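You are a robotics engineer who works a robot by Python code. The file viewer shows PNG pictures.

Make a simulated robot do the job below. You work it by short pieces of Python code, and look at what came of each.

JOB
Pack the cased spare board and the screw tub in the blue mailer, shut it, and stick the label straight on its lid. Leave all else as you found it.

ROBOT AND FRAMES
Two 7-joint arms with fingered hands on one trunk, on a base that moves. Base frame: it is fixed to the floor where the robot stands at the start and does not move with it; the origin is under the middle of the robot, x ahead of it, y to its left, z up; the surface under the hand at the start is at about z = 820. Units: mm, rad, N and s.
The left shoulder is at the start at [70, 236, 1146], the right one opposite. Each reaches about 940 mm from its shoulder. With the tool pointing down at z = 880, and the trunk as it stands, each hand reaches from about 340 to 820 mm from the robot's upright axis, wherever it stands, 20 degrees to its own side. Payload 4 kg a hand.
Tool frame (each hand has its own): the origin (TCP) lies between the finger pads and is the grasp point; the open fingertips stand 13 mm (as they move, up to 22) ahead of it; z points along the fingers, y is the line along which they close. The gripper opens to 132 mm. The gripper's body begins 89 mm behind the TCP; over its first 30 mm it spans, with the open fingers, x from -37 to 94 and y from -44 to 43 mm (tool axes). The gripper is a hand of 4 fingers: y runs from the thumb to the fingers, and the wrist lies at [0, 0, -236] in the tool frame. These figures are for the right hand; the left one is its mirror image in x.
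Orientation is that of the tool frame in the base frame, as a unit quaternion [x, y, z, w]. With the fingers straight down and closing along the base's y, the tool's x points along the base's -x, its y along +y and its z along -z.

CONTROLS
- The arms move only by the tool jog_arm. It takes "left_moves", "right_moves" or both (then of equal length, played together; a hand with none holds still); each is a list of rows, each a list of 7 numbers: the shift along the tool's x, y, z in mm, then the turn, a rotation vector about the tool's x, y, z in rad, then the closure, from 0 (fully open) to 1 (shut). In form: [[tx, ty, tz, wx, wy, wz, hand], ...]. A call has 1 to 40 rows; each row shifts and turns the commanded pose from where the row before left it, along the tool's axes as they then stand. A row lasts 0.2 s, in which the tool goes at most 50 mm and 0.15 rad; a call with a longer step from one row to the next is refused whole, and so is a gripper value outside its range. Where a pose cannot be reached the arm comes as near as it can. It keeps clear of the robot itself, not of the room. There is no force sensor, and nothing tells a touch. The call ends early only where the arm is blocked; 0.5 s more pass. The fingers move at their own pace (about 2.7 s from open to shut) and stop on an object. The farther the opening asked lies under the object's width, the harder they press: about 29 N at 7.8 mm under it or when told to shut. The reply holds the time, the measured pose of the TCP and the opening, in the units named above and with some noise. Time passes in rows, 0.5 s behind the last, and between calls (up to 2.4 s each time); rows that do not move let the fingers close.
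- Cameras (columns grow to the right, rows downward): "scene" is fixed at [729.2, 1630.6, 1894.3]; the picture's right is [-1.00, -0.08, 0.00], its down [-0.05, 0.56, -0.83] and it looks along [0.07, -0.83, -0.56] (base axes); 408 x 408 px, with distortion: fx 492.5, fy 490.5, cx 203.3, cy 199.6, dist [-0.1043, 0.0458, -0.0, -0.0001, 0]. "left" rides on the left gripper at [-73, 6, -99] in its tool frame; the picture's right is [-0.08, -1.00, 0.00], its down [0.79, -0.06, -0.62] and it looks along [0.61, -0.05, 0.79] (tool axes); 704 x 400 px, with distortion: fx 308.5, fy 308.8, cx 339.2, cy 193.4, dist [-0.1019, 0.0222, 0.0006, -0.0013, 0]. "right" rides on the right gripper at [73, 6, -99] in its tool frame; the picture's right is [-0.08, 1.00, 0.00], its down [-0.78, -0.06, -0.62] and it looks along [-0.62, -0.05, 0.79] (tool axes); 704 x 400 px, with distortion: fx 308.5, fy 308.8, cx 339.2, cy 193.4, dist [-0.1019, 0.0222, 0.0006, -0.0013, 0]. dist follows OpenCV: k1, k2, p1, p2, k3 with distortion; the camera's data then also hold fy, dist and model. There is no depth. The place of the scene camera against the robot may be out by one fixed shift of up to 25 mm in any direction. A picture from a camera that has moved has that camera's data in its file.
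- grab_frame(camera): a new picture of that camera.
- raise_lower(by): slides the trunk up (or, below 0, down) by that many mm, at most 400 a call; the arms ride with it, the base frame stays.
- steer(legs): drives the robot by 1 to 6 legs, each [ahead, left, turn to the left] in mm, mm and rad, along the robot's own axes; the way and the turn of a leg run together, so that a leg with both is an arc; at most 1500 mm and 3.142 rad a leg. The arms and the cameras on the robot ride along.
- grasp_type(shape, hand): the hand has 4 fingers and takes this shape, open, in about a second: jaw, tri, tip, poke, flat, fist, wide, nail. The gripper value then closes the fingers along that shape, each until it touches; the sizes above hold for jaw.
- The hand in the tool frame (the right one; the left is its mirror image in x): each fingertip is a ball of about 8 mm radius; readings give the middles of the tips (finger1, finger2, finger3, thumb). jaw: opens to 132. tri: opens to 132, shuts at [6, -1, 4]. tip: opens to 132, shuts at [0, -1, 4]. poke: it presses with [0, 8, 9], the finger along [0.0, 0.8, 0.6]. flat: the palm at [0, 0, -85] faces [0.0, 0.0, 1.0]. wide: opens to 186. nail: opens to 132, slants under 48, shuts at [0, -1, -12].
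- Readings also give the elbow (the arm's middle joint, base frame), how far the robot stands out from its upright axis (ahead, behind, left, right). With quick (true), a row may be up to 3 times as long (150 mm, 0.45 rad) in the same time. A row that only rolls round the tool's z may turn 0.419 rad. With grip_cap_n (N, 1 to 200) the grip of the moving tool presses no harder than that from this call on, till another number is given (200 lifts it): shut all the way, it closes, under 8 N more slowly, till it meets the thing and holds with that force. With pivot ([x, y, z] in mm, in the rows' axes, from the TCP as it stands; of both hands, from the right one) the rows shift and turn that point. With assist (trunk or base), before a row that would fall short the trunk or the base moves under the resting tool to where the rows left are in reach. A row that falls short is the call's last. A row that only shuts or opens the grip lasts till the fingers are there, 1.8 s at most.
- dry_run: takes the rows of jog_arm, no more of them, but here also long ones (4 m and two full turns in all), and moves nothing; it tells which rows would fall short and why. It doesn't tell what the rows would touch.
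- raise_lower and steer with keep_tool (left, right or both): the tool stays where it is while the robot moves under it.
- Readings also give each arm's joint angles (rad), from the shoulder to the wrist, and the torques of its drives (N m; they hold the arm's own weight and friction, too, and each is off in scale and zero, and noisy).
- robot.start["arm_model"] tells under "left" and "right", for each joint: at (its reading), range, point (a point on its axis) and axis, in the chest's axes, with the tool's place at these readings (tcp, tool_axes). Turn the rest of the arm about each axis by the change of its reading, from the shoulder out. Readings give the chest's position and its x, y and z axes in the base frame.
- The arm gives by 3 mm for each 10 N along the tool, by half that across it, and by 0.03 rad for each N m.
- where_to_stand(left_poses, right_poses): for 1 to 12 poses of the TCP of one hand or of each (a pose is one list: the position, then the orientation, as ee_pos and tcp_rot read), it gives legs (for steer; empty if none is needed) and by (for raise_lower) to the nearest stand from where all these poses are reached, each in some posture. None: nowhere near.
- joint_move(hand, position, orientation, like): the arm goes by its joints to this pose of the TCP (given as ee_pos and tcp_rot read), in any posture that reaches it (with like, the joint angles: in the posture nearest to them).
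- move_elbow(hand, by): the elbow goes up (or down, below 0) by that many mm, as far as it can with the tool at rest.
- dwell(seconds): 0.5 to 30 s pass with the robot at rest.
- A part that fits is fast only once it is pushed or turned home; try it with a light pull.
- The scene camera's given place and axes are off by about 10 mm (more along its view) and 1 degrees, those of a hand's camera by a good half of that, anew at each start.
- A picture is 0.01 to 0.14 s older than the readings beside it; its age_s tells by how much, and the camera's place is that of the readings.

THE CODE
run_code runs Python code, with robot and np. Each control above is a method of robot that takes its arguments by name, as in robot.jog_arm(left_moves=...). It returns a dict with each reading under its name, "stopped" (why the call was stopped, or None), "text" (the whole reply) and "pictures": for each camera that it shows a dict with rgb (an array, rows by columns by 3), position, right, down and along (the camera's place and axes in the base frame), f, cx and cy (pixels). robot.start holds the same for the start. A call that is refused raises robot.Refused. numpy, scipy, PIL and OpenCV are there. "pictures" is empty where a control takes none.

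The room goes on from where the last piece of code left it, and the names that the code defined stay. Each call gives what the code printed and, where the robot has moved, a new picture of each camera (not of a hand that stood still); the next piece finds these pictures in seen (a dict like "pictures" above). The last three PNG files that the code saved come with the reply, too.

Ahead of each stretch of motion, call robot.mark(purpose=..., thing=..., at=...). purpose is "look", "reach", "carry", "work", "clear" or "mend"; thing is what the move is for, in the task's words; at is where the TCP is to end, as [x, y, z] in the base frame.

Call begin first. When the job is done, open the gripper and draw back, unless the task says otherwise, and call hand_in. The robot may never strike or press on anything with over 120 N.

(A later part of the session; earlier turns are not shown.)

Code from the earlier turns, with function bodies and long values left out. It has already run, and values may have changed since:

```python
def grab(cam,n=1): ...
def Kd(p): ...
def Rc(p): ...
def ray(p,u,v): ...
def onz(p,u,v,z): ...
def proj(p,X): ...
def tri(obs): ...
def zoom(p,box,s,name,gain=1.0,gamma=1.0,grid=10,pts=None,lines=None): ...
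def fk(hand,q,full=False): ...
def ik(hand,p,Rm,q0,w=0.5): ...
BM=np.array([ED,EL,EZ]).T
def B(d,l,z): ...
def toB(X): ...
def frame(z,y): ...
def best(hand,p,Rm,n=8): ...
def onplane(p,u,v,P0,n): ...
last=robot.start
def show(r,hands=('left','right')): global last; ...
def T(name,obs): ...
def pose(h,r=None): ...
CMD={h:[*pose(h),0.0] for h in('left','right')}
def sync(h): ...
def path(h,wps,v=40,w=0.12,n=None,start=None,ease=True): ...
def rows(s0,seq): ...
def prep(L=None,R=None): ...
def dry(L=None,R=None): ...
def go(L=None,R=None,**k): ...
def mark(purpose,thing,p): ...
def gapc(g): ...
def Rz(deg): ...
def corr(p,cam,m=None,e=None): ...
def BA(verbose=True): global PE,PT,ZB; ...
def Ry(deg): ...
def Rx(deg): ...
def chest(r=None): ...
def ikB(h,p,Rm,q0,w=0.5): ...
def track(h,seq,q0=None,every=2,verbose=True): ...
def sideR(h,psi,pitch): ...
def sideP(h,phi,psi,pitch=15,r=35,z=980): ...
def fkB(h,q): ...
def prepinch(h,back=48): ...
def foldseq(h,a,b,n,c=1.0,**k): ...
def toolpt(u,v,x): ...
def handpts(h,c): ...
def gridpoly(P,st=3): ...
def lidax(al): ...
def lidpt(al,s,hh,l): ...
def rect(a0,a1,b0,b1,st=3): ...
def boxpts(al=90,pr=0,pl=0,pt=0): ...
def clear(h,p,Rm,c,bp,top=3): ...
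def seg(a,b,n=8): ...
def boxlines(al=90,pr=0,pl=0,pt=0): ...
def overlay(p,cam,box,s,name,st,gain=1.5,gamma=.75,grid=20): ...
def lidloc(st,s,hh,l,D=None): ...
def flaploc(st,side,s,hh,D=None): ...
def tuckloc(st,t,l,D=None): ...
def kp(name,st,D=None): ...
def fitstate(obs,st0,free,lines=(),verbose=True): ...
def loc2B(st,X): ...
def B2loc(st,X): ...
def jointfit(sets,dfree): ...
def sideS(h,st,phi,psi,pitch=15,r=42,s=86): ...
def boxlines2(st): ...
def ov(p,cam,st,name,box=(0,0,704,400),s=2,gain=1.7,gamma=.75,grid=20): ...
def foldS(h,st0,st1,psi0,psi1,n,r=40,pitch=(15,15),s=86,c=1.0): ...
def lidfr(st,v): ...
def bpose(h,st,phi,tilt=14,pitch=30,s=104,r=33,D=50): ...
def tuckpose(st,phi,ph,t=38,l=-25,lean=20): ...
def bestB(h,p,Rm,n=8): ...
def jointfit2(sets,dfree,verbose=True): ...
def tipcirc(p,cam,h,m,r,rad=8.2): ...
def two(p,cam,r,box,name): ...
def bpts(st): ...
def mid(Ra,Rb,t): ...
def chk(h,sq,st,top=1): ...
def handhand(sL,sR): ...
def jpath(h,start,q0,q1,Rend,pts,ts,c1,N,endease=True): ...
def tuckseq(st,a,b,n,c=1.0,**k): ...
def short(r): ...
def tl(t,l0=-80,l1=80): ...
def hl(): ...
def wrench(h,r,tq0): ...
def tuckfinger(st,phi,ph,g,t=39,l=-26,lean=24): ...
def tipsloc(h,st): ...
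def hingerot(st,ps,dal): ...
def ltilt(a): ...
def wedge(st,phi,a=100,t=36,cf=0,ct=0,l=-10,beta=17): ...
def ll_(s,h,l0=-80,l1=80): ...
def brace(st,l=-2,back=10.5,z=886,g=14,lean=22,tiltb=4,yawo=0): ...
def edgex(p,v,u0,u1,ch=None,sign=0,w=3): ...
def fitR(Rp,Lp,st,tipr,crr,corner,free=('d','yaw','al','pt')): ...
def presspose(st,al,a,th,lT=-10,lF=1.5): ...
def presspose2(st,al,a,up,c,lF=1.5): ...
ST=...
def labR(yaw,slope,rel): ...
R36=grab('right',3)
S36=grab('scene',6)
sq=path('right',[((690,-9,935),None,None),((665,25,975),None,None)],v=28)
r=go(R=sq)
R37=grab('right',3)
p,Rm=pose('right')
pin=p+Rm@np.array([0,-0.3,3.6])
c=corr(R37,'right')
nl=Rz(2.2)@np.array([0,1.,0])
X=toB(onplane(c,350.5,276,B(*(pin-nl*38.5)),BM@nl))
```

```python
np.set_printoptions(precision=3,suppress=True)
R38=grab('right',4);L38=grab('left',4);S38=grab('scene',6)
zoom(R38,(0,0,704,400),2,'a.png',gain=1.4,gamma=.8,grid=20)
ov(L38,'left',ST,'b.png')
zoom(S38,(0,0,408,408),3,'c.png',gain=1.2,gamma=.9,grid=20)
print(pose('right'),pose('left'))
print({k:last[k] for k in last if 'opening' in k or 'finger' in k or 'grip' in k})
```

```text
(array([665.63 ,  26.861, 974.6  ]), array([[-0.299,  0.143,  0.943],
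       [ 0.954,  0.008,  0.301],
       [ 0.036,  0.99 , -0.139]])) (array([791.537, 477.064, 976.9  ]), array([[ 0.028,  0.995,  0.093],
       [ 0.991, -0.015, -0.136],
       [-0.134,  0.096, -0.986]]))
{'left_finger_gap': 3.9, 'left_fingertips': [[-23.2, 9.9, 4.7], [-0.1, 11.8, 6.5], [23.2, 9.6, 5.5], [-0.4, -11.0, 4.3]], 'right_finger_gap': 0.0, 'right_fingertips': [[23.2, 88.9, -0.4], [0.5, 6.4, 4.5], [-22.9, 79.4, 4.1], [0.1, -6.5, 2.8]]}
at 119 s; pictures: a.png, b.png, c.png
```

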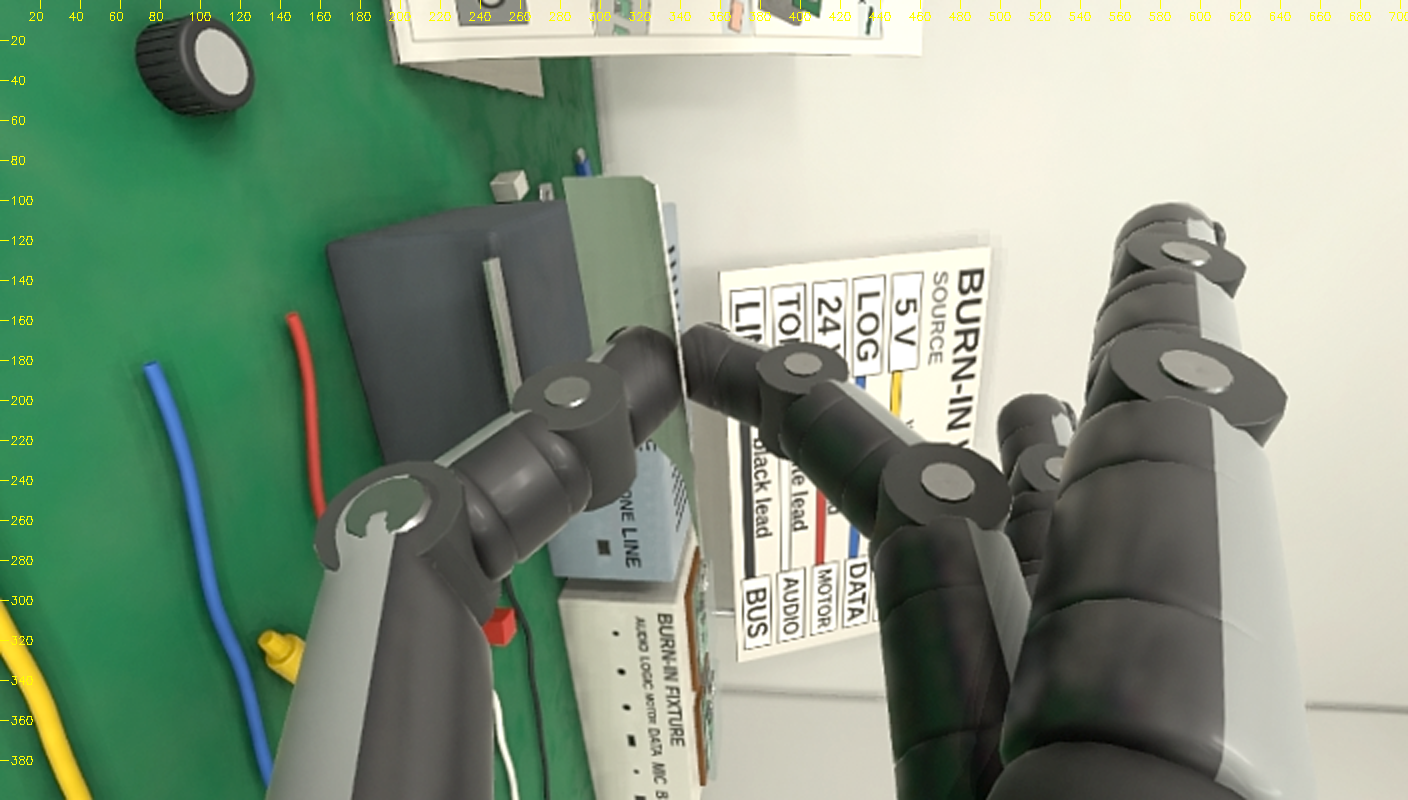

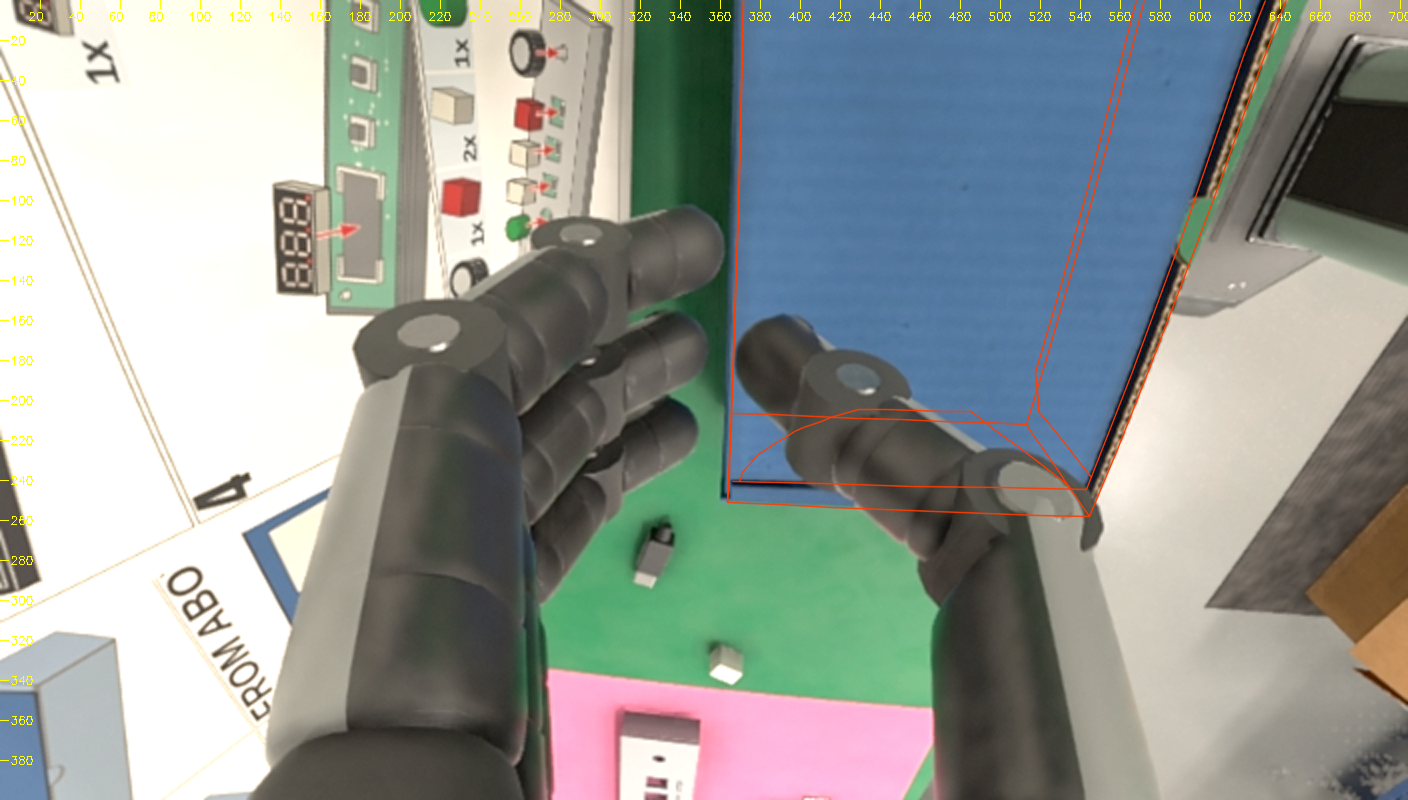

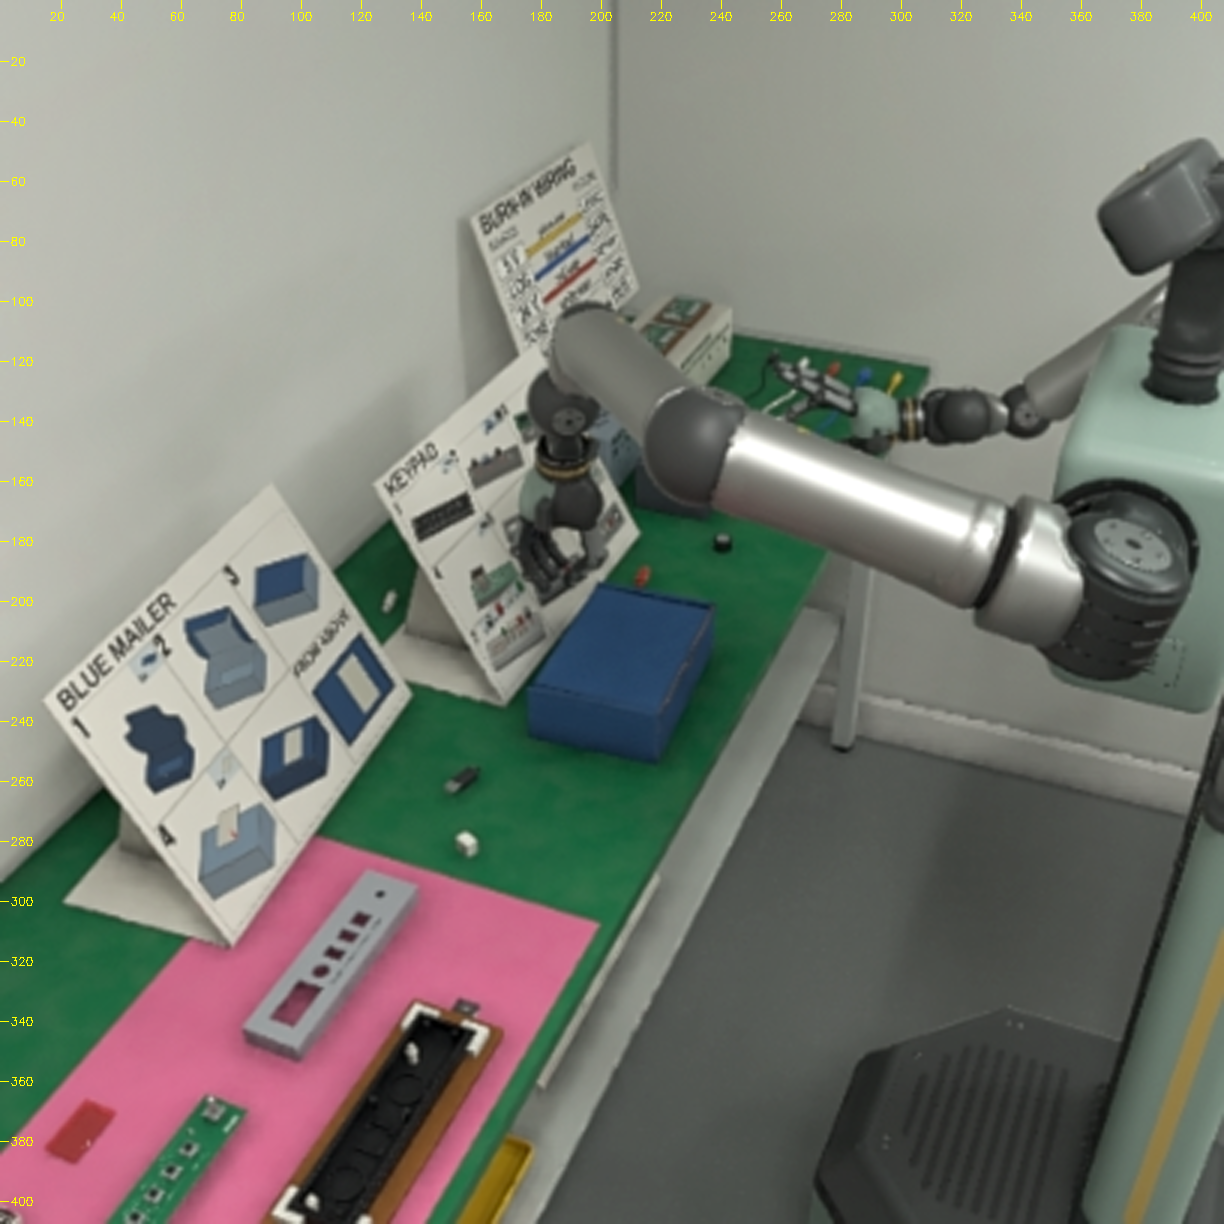

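```python
c=corr(R38,'right')
p,Rm=pose('right'); pin=p+Rm@[0,-.3,3.6]
print('cam',toB(c['position']),'pin',pin)
def rayB(c,u,v):
    o,r=ray(c,u,v); return toB(o),BM.T@r
for uv in [(281.5,88.5),(320,88),(328,92)]:
    o,r=rayB(c,*uv); print(uv,r)
    for dd in [-14,0,20,60,80,90,95,100]:
        X=o+r*(pin[0]+dd-o[0])/r[0]; print('   ',dd,X-pin)
zoom(R38,(260,70,380,320),5,'a.png',gain=1.3,gamma=.9,grid=10)
zoom(S38,(220,110,320,180),10,'b.png',gain=1.3,gamma=.9,grid=10)
```

```text
cam [555.449  65.908 996.677] pin [668.983  27.943 973.803]
(281.5, 88.5) [ 0.944 -0.001 -0.331]
    -14 [-14.     37.867 -11.997]
    0 [  0.     37.853 -16.902]
    20 [ 20.     37.833 -23.909]
    60 [ 60.     37.793 -37.923]
    80 [ 80.     37.773 -44.93 ]
    90 [ 90.     37.763 -48.434]
    95 [ 95.     37.758 -50.185]
    100 [100.     37.753 -51.937]
(320, 88) [ 0.976 -0.009 -0.217]
    -14 [-14.     37.072   0.707]
    0 [ 0.    36.947 -2.411]
    20 [20.    36.767 -6.865]
    60 [ 60.     36.408 -15.773]
    80 [ 80.     36.228 -20.227]
    90 [ 90.     36.139 -22.454]
    95 [ 95.     36.094 -23.568]
    100 [100.     36.049 -24.681]
(328, 92) [ 0.981 -0.023 -0.194]
    -14 [-14.     35.675   3.173]
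    0 [ 0.    35.353  0.402]
    20 [20.    34.893 -3.556]
    60 [ 60.     33.973 -11.474]
    80 [ 80.     33.512 -15.432]
    90 [ 90.     33.282 -17.411]
    95 [ 95.     33.167 -18.401]
    100 [100.     33.052 -19.391]
at 119 s; pictures: a.png, b.png
```

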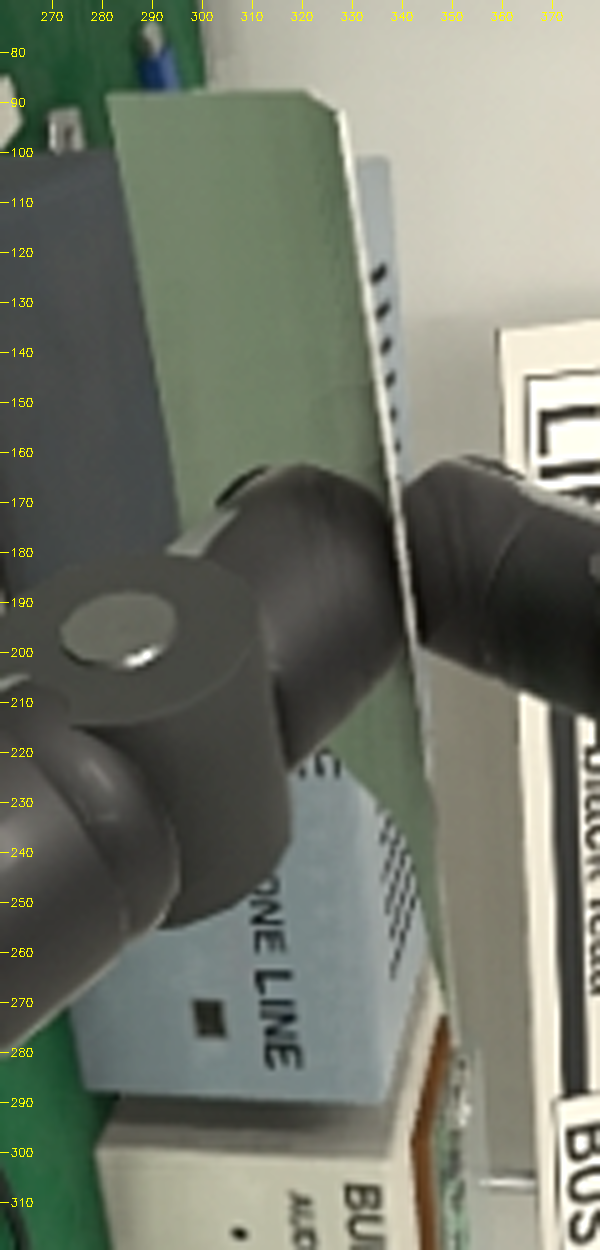

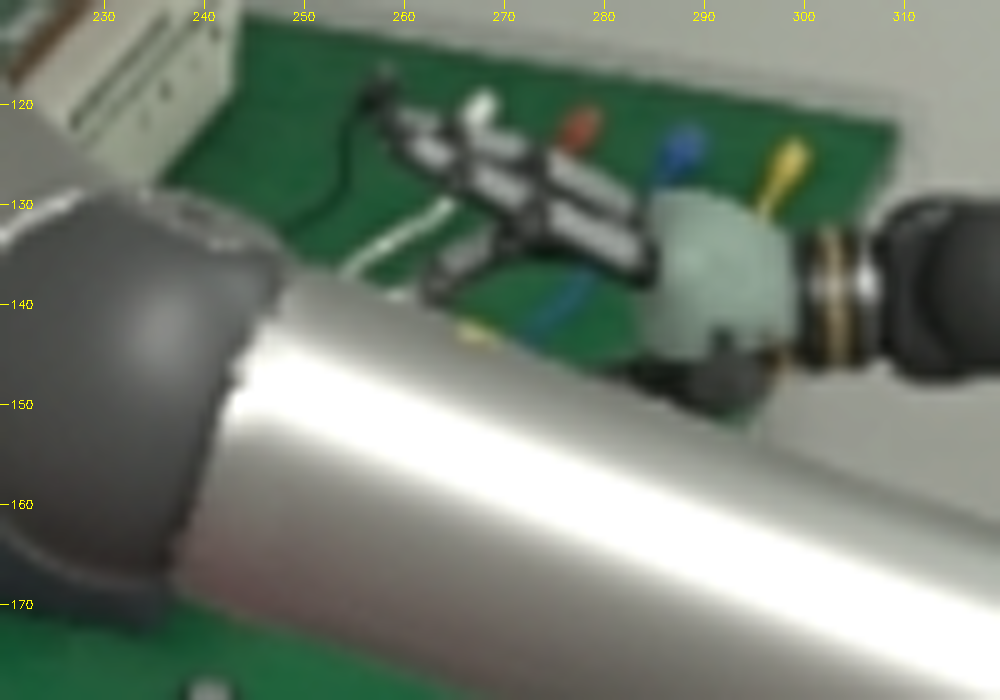

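```python
c=corr(R38,'right');p,Rm=pose('right')
def tool_on_x(c,u,v,x,p,Rm):
    o,r=rayB(c,u,v);o=Rm.T@(o-p);r=Rm.T@r;return o+r*(x-o[0])/r[0]
for nm,uv,x in [('thDIP',(283,196),11),('thPIP',(192,255),13),('th DIP low',(256,205),11),('thPIP low',(158,268),13),('fDIP',(400,182),9),('fPIP',(474,241),11),('s1DIP',(592,126),32),('s1PIP',(597,185),34),('s1tip',(590,102),23)]:
    print(nm,tool_on_x(c,*uv,x,p,Rm))
```

```text
thDIP [ 11.    -16.061 -15.822]
thPIP [ 13.    -36.784 -41.536]
th DIP low [ 11.    -24.309 -19.587]
thPIP low [ 13.    -44.717 -45.548]
fDIP [ 9.    23.042 -9.791]
fPIP [ 11.     37.278 -40.77 ]
s1DIP [ 32.     74.786 -21.001]
s1PIP [ 34.     55.    -49.651]
s1tip [ 23.    104.238  16.664]
at 119 s; pictures: none, as the robot has not moved
```

```python
from scipy.optimize import minimize,brentq
def elast(k,th0,h=None,L=102,N=12):
    ds=L/N
    def geo(a):
        t=np.radians(th0)+np.cumsum(a);x=np.r_[0,np.cumsum(ds*np.cos(t))];z=np.r_[0,-np.cumsum(ds*np.sin(t))];return x,z,t
    def E(a):
        x,z,t=geo(a);wgt=np.ones(N);wgt[0]=2
        e=0.5*k*np.sum(wgt*a*a)/ds*L**3/100+np.sum((z[1:]+z[:-1])/2)*ds/100
        if h is not None: e+=np.sum(np.minimum(z+h,0)**2)*20
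        return e
    a=minimize(E,np.zeros(N),method='BFGS').x;return geo(a)
KE=brentq(lambda k:(lambda x,z,t:z[-1]+16.9+0.35*x[-1])(*elast(k,8)),0.05,3)
for th0 in(8,12,15):
    x,z,t=elast(KE,th0);print('pitch',th0,'free',x[-1].round(1),z[-1].round(1),np.degrees(t[-1]).round(1))
    for h in(45,40,35,30,27):
        x,z,t=elast(KE,th0,h);print('   h',h,'span',x[-1].round(1),'end slope',np.degrees(t[-1]).round(1),'height 10/20/30 from end',np.interp([92,82,72],np.linspace(0,102,13),z+h).round(1))
_hp=handpts
def handpts2(h,c,tipshape=False):
    A,nm=_hp(h,c)
    if tipshape:
        ex=[]
        for x in(23,-23):
            ch=np.array([(x,32,-92),(x,55,-50),(x,74,-21),(x,90,3)])
            for i in range(3):
                for t in np.linspace(0,1,5): ex.append((*(ch[i]*(1-t)+ch[i+1]*t),11))
        A=np.r_[A,ex];nm=nm+['spare']*len(ex)
    return A,nm
def hh2(sL,sR):
    n=max(len(sL),len(sR));o=[]
    for i in range(n):
        a=sL[min(i,len(sL)-1)];b=sR[min(i,len(sR)-1)]
        A,na=handpts2('left',a[2]);Bq,nb=handpts2('right',b[2],True);XA=a[0]+A[:,:3]@a[1].T;XB=b[0]+Bq[:,:3]@b[1].T
        D=np.linalg.norm(XA[:,None]-XB[None],axis=2)-A[:,3][:,None]-Bq[:,3][None];i,j=np.unravel_index(D.argmin(),D.shape)
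        o.append('%.0f %s-%s'%(D.min(),na[i],nb[j]))
    print('hand-hand',o)
def Rpose(x,h,pitch,l=-21,yaw=None):
    Rm=labR(ST['yaw'] if yaw is None else yaw,pitch,15);return (loc2B(ST,[x,l,890+h])-Rm@[0,-.3,3.6],Rm,1.0)
def Lpose(x,h,lean,l=-21,g=4,side=0):
    # lean>0: wrist leans toward the back
    Rm=Rz(ST['yaw'])@Rx(-side)@Ry(lean)@frame([0,0,-1],[1,0,0]);return (loc2B(ST,[x,l,891+h])-Rm@[0,0,5],Rm,gapc(g))
for pitch in(10,15):
  for lean in(-5,0,10,20):
    a=Lpose(-34,8,lean);b=Rpose(-112,30,pitch)
    print(pitch,lean,a[1][:,2],end=' ');hh2([a],[b]);print('    ',clear('left',*a,bpts(ST),3),clear('right',*b,bpts(ST),2),ikB('left',a[0],a[1],np.array(last['left_joint angles']),2.0))
```

```text
pitch 8 free 89.0 -48.1 34.8
   h 45 span 90.8 end slope 31.8 height 10/20/30 from end [ 5.3 10.5 15.8]
   h 40 span 93.4 end slope 27.1 height 10/20/30 from end [ 4.6  9.1 13.7]
   h 35 span 95.6 end slope 22.4 height 10/20/30 from end [ 3.8  7.7 11.6]
   h 30 span 97.4 end slope 17.9 height 10/20/30 from end [3.1 6.2 9.4]
   h 27 span 98.3 end slope 15.3 height 10/20/30 from end [2.6 5.3 8.1]
pitch 12 free 86.1 -53.2 37.9
   h 45 span 91.1 end slope 29.8 height 10/20/30 from end [ 5. 10. 15.]
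   h 40 span 93.6 end slope 25.1 height 10/20/30 from end [ 4.2  8.5 12.8]
   h 35 span 95.7 end slope 20.4 height 10/20/30 from end [ 3.5  7.  10.7]
   h 30 span 97.5 end slope 15.9 height 10/20/30 from end [2.7 5.6 8.5]
   h 27 span 98.3 end slope 13.3 height 10/20/30 from end [2.3 4.7 7.2]
pitch 15 free 83.8 -56.8 40.2
   h 45 span 91.3 end slope 28.3 height 10/20/30 from end [ 4.7  9.5 14.3]
   h 40 span 93.7 end slope 23.6 height 10/20/30 from end [ 4.   8.  12.2]
   h 35 span 95.8 end slope 18.9 height 10/20/30 from end [ 3.2  6.6 10. ]
   h 30 span 97.4 end slope 14.5 height 10/20/30 from end [2.5 5.1 7.8]
   h 27 span 98.3 end slope 11.8 height 10/20/30 from end [2.  4.2 6.5]
10 -5 [ 0.087  0.007 -0.996] hand-hand ['-7 palm-spare']
     [(-0.3, 'lid', 'ttip'), (16.3, 'walls', 'fd'), (52.2, 'flapR', 'tip0')] [(-4.8, 'walls', 'tm'), (-2.9, 'lid', 'tm')] (array([ 1.717,  0.011, -1.893,  1.095, -1.315,  0.196,  2.765]), np.float64(0.007241505906696183))
10 0 [ 0.  0. -1.] hand-hand ['2 palm-spare']
     [(-0.9, 'lid', 'tip1'), (14.8, 'walls', 'fd'), (52.1, 'flapR', 'tip0')] [(-4.8, 'walls', 'tm'), (-2.9, 'lid', 'tm')] (array([ 1.708, -0.052, -1.927,  0.934, -1.355,  0.327,  2.663]), np.float64(0.018846854219766205))
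10 10 [-0.173 -0.014 -0.985] hand-hand ['21 palm-spare']
     [(-2.6, 'lid', 'tip1'), (12.1, 'walls', 'fd'), (51.8, 'flapR', 'tip0')] [(-4.8, 'walls', 'tm'), (-2.9, 'lid', 'tm')] (array([ 1.756, -0.267, -2.424,  0.662, -1.187,  0.959,  2.638]), np.float64(0.16500854450533275))
10 20 [-0.341 -0.027 -0.94 ] hand-hand ['36 tp-spare']
     [(-4.3, 'lid', 'tip1'), (8.1, 'walls', 'fm'), (51.6, 'flapR', 'fd')] [(-4.8, 'walls', 'tm'), (-2.9, 'lid', 'tm')] (array([ 1.747, -0.271, -2.546,  0.635, -1.078,  1.171,  2.685]), np.float64(19.586903370560172))
15 -5 [ 0.087  0.007 -0.996] hand-hand ['-14 palm-spare']
     [(-0.3, 'lid', 'ttip'), (16.3, 'walls', 'fd'), (52.2, 'flapR', 'tip0')] [(-2.4, 'walls', 'tm'), (-0.0, 'lid', 'tm')] (array([ 1.717,  0.011, -1.893,  1.095, -1.315,  0.196,  2.765]), np.float64(0.007241505906696183))
15 0 [ 0.  0. -1.] hand-hand ['-6 palm-spare']
     [(-0.9, 'lid', 'tip1'), (14.8, 'walls', 'fd'), (52.1, 'flapR', 'tip0')] [(-2.4, 'walls', 'tm'), (-0.0, 'lid', 'tm')] (array([ 1.708, -0.052, -1.927,  0.934, -1.355,  0.327,  2.663]), np.float64(0.018846854219766205))
15 10 [-0.173 -0.014 -0.985] hand-hand ['14 palm-spare']
     [(-2.6, 'lid', 'tip1'), (12.1, 'walls', 'fd'), (51.8, 'flapR', 'tip0')] [(-2.4, 'walls', 'tm'), (-0.0, 'lid', 'tm')] (array([ 1.756, -0.267, -2.424,  0.662, -1.187,  0.959,  2.638]), np.float64(0.16500854450533275))
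15 20 [-0.341 -0.027 -0.94 ] hand-hand ['29 tp-spare']
     [(-4.3, 'lid', 'tip1'), (8.1, 'walls', 'fm'), (51.6, 'flapR', 'fd')] [(-2.4, 'walls', 'tm'), (-0.0, 'lid', 'tm')] (array([ 1.747, -0.271, -2.546,  0.635, -1.078,  1.171,  2.685]), np.float64(19.586903370560172))
at 119 s; pictures: none, as the robot has not moved
```

```python
YL=ST['yaw']+0.4
hovR=Rpose(-104,68,12,yaw=YL);hovL=Lpose(-14,72,6)
p0=CMD['right'][0]
sR=path('right',[((668,200,977),mid(CMD['right'][1],hovR[1],.45),1.0),((678,370,968),mid(CMD['right'][1],hovR[1],.9),1.0),hovR],v=36)
sL=path('left',[hovL],n=8)
print(len(sR),hovR[0],hovL[0]);hh2(sL,sR);chk('right',sR,ST);chk('left',sL,ST)
print(short(robot.dry_run(**prep(sL,sR))))
track('right',sR,every=3);track('left',sL,every=4)
print(np.round(np.linalg.norm(np.array(prep(sL,sR)['right_moves'])[:,:3],axis=1)))
```

```text
14 [682.604 437.794 959.016] [776.083 446.237 967.973]
hand-hand ['337 cam-spare', '304 cam-spare', '266 cam-spare', '229 cam-spare', '193 cam-spare', '160 cam-spare', '130 cam-spare', '105 cam-spare', '87 cam-spare', '73 palm-spare', '53 palm-spare', '36 tp-spare', '29 tp-spare', '19 tp-spare']
right 0:104 bench- 1:105 bench- 2:106 bench- 3:107 bench- 4:107 bench- 5:107 bench- 6:107 bench- 7:92 walls-tm 8:66 walls-tp 9:44 walls-tp 10:35 walls-tp 11:31 walls-tp 12:26 walls-tp 13:24 walls-tp
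left 0:68 lid-tip2 1:67 lid-tip2 2:66 lid-tip2 3:64 lid-tip2 4:63 lid-tip2 5:62 lid-tip2 6:62 lid-tip2 7:62 lid-tip1
['every row is in reach']
right 0 [665.  38. 975.] e 0.0 [1.3, 1.69, -2.11, 2.06, 0.6, 0.03, 1.28] elb [ 175. -128. 1211.] wr [ 442.  -32. 1008.]
right 3 [666. 133. 977.] e 0.0 [1.28, 1.55, -2.13, 2.24, 0.67, -0.21, 1.14] elb [ 219. -128. 1198.] wr [ 444.   60. 1013.]
right 6 [669. 232. 977.] e 0.0 [1.21, 1.3, -2.13, 2.33, 0.84, -0.48, 0.97] elb [ 299. -109. 1166.] wr [ 449.  156. 1017.]
right 9 [675. 331. 971.] e 0.0 [1.12, 0.96, -2.06, 2.31, 1.04, -0.73, 0.76] elb [ 386.  -52. 1113.] wr [ 457.  253. 1015.]
right 12 [682. 425. 961.] e 0.0 [1.03, 0.64, -1.97, 2.19, 1.21, -0.89, 0.57] elb [ 442.   31. 1061.] wr [ 464.  345. 1008.]
right 13 [683. 438. 959.] e 0.0 [1.02, 0.6, -1.96, 2.17, 1.22, -0.9, 0.55] elb [ 448.   44. 1055.] wr [ 465.  357. 1007.]
left 0 [789. 476. 975.] e 0.0 [1.81, 0.14, -1.85, 1.08, -1.3, 0.33, 2.55] elb [ 545.  704. 1299.] wr [ 770.  507. 1208.]
left 4 [781. 457. 970.] e 0.0 [1.81, -0.1, -2.0, 0.73, -1.42, 0.55, 2.45] elb [ 540.  620. 1292.] wr [ 789.  470. 1206.]
left 7 [776. 446. 968.] e 0.0 [1.82, -0.31, -2.43, 0.53, -1.35, 1.0, 2.48] elb [ 523.  558. 1280.] wr [ 801.  448. 1203.]
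[13. 28. 33. 33. 33. 33. 33. 33. 33. 33. 33. 33. 28. 13.]
at 119 s; pictures: scene
```

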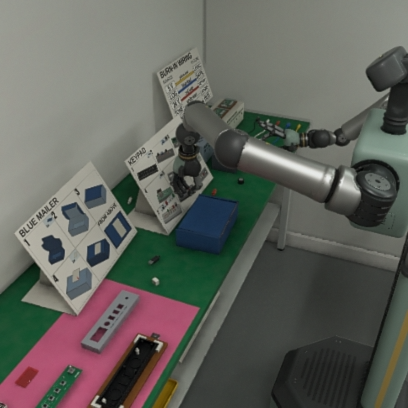

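```python
hovR=Rpose(-106,68,12,yaw=YL);hovL=Lpose(-14,70,3.5)
sR=path('right',[((668,200,977),mid(CMD['right'][1],hovR[1],.45),1.0),((677,370,968),mid(CMD['right'][1],hovR[1],.9),1.0),hovR],v=36)
sL=path('left',[hovL],n=8)
hh2(sL,sR);track('left',sL,every=8)
mark('carry','label',hovR[0])
go(L=sL,R=sR)
R39=grab('right',4);L39=grab('left',4);S39=grab('scene',4)
ov(R39,'right',ST,'a.png',gain=1.3,gamma=.85)
ov(L39,'left',ST,'b.png',gain=1.2,gamma=.9)
zoom(S39,(150,130,310,270),7,'c.png',gain=1.3,gamma=.9,grid=10)
```

```text
hand-hand ['335 cam-spare', '300 cam-spare', '259 cam-spare', '219 cam-spare', '181 cam-spare', '145 cam-spare', '113 cam-spare', '88 cam-spare', '73 cam-spare', '52 palm-spare', '37 tp-spare', '28 palm-spare', '19 tp-spare']
left 0 [789. 476. 974.] e 0.0 [1.81, 0.14, -1.85, 1.09, -1.3, 0.33, 2.55] elb [ 545.  705. 1299.] wr [ 769.  507. 1208.]
left 7 [776. 446. 966.] e 0.0 [1.8, -0.24, -2.17, 0.57, -1.45, 0.71, 2.44] elb [ 530.  577. 1282.] wr [ 790.  447. 1202.]
t 122.3 stopped None
left B [776.092 444.466 966.5  ] gap 4.0 jaw z [-0.061, -0.005, -0.998] y [0.995, 0.079, -0.061]
   q [1.862, -0.201, -2.217, 0.745, -1.323, 0.756, 2.592] elbowB [ 531.398  593.891 1304.9  ] tq [25.12, 2.59, 2.76, -6.22, -0.25, 0.29, -0.19]
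right B [679.747 435.459 958.7  ] gap 0.0 tip z [0.919, 0.338, -0.204] y [0.209, 0.024, 0.978]
   q [0.99, 0.606, -1.944, 2.185, 1.25, -0.887, 0.496] elbowB [ 446.24    44.359 1049.   ] tq [11.01, 1.17, 5.51, 4.33, 0.8, 0.85, 0.05]
   err [ 0.225 -1.754  0.509] [-0.  0. -0.] mrad; rows 8
   err [-0.863 -2.175 -0.316] [-6.  1. -1.] mrad; rows 13
at 122 s; pictures: scene, right, left, a.png, b.png, c.png
```

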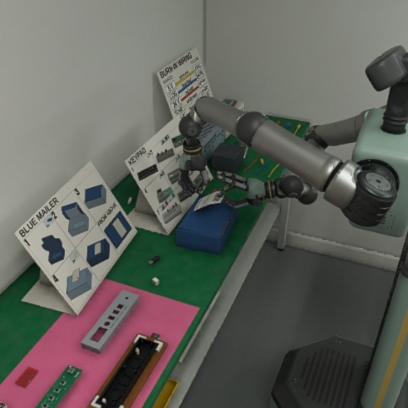

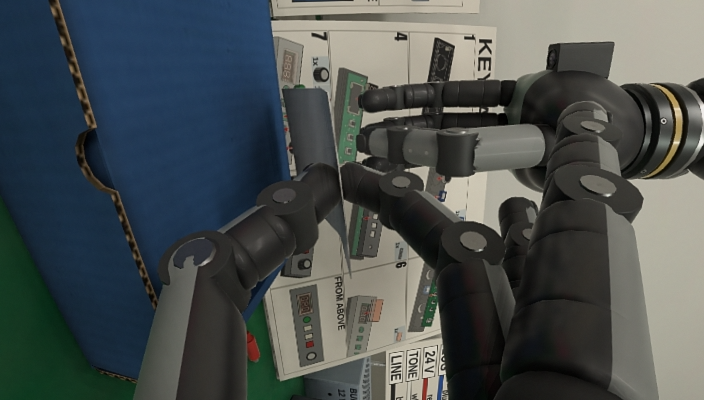

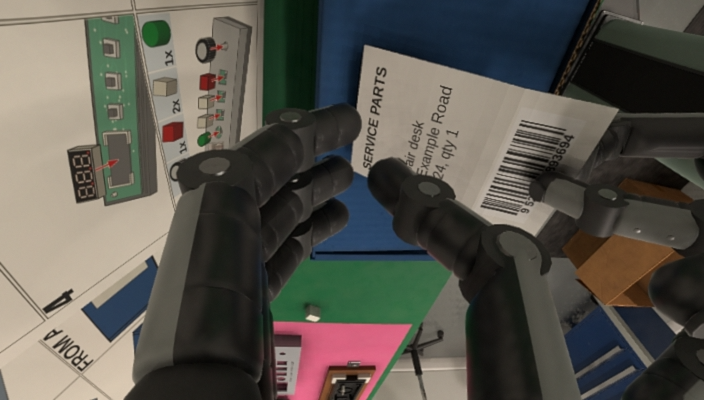

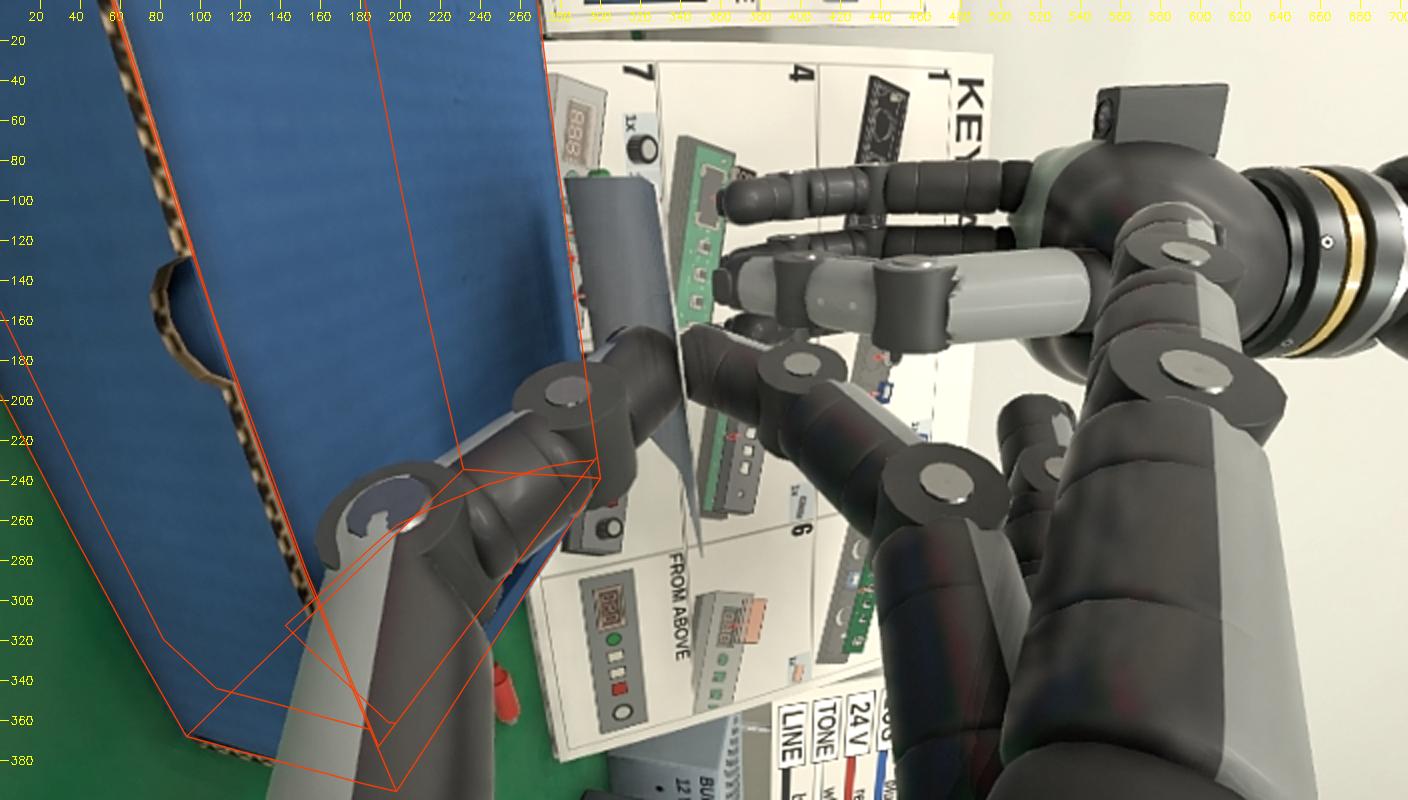

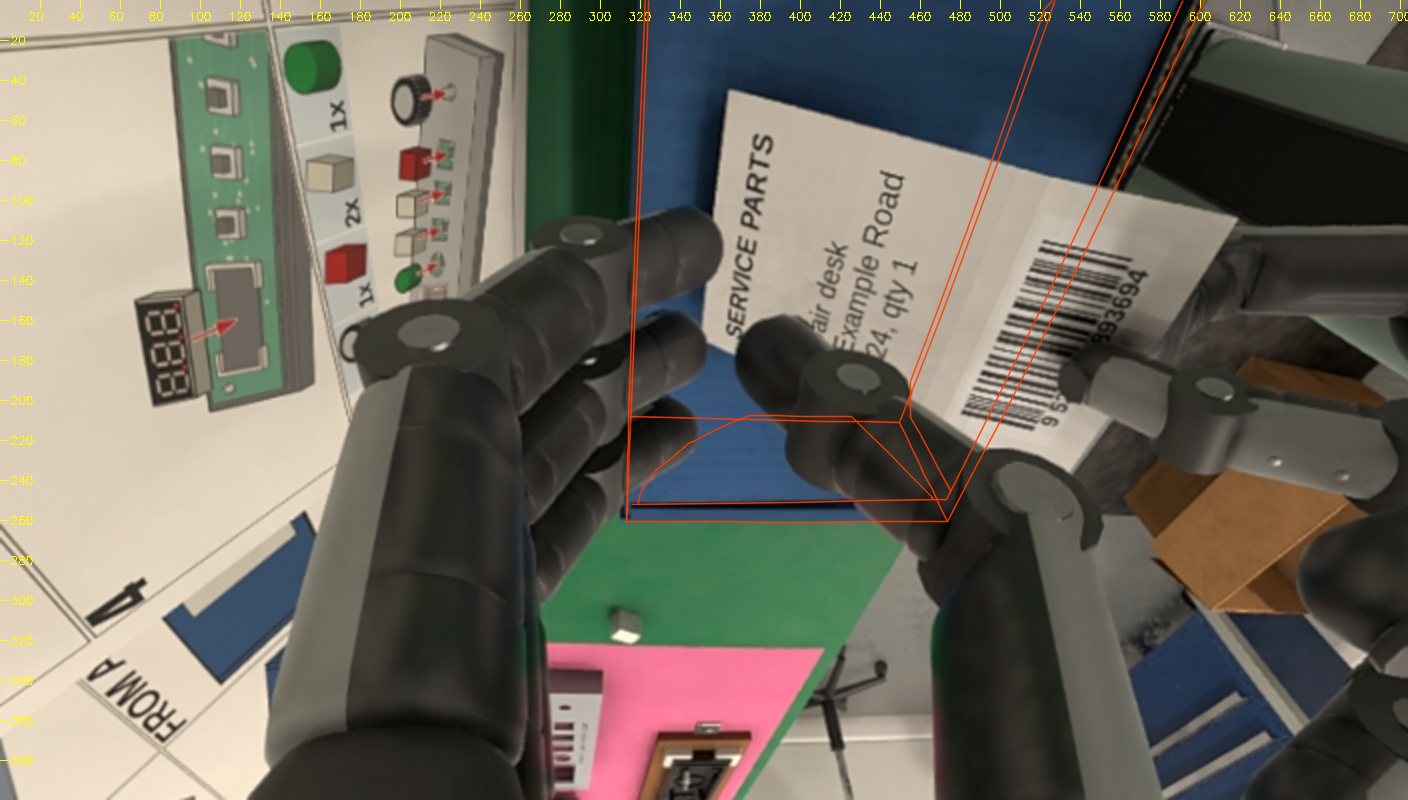

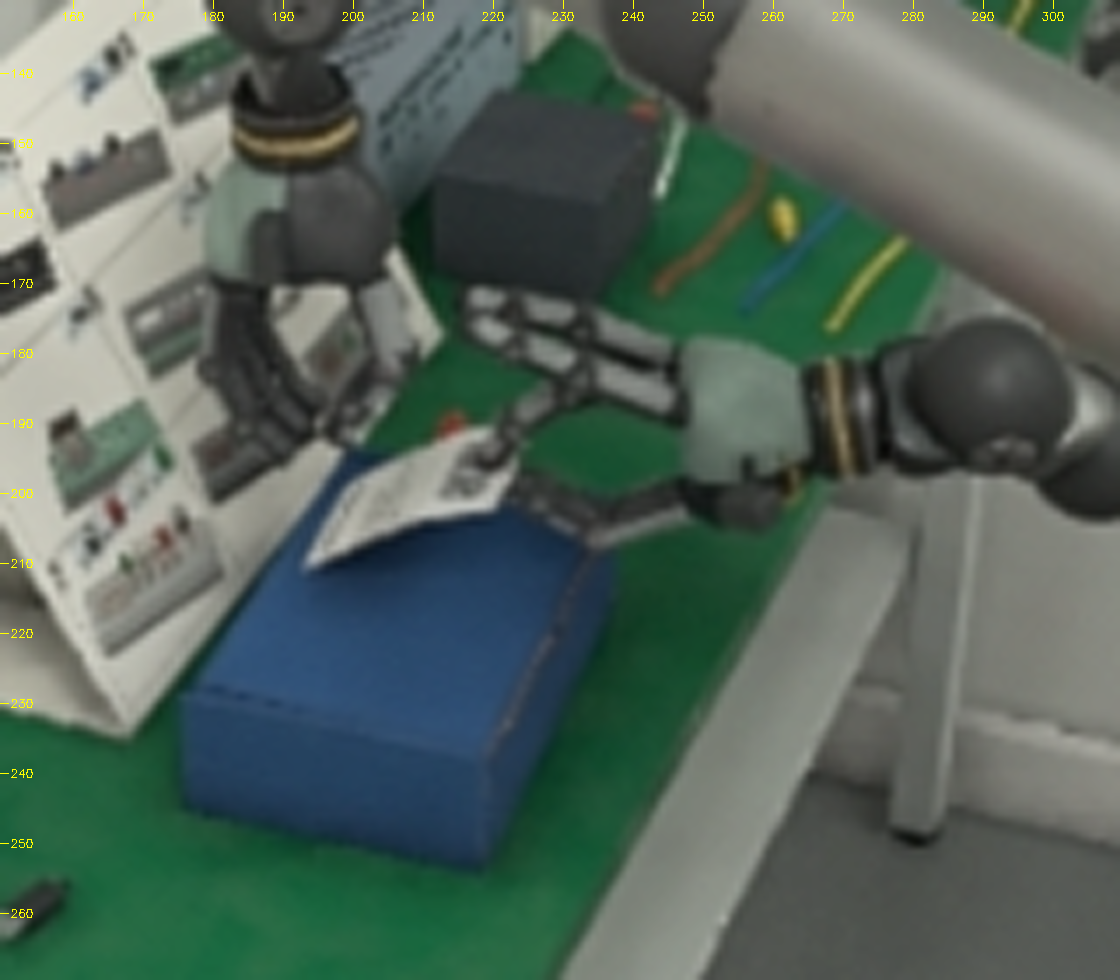

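```python
zoom(L39,(300,0,420,200),6,'a.png',gain=1.5,gamma=.7,grid=10)
zoom(L39,(500,0,660,260),5,'b.png',gain=1.5,gamma=.7,grid=10)
zoom(R39,(250,60,380,290),6,'c.png',gain=1.5,gamma=.8,grid=10)
```

```text
at 122 s; pictures: a.png, b.png, c.png
```

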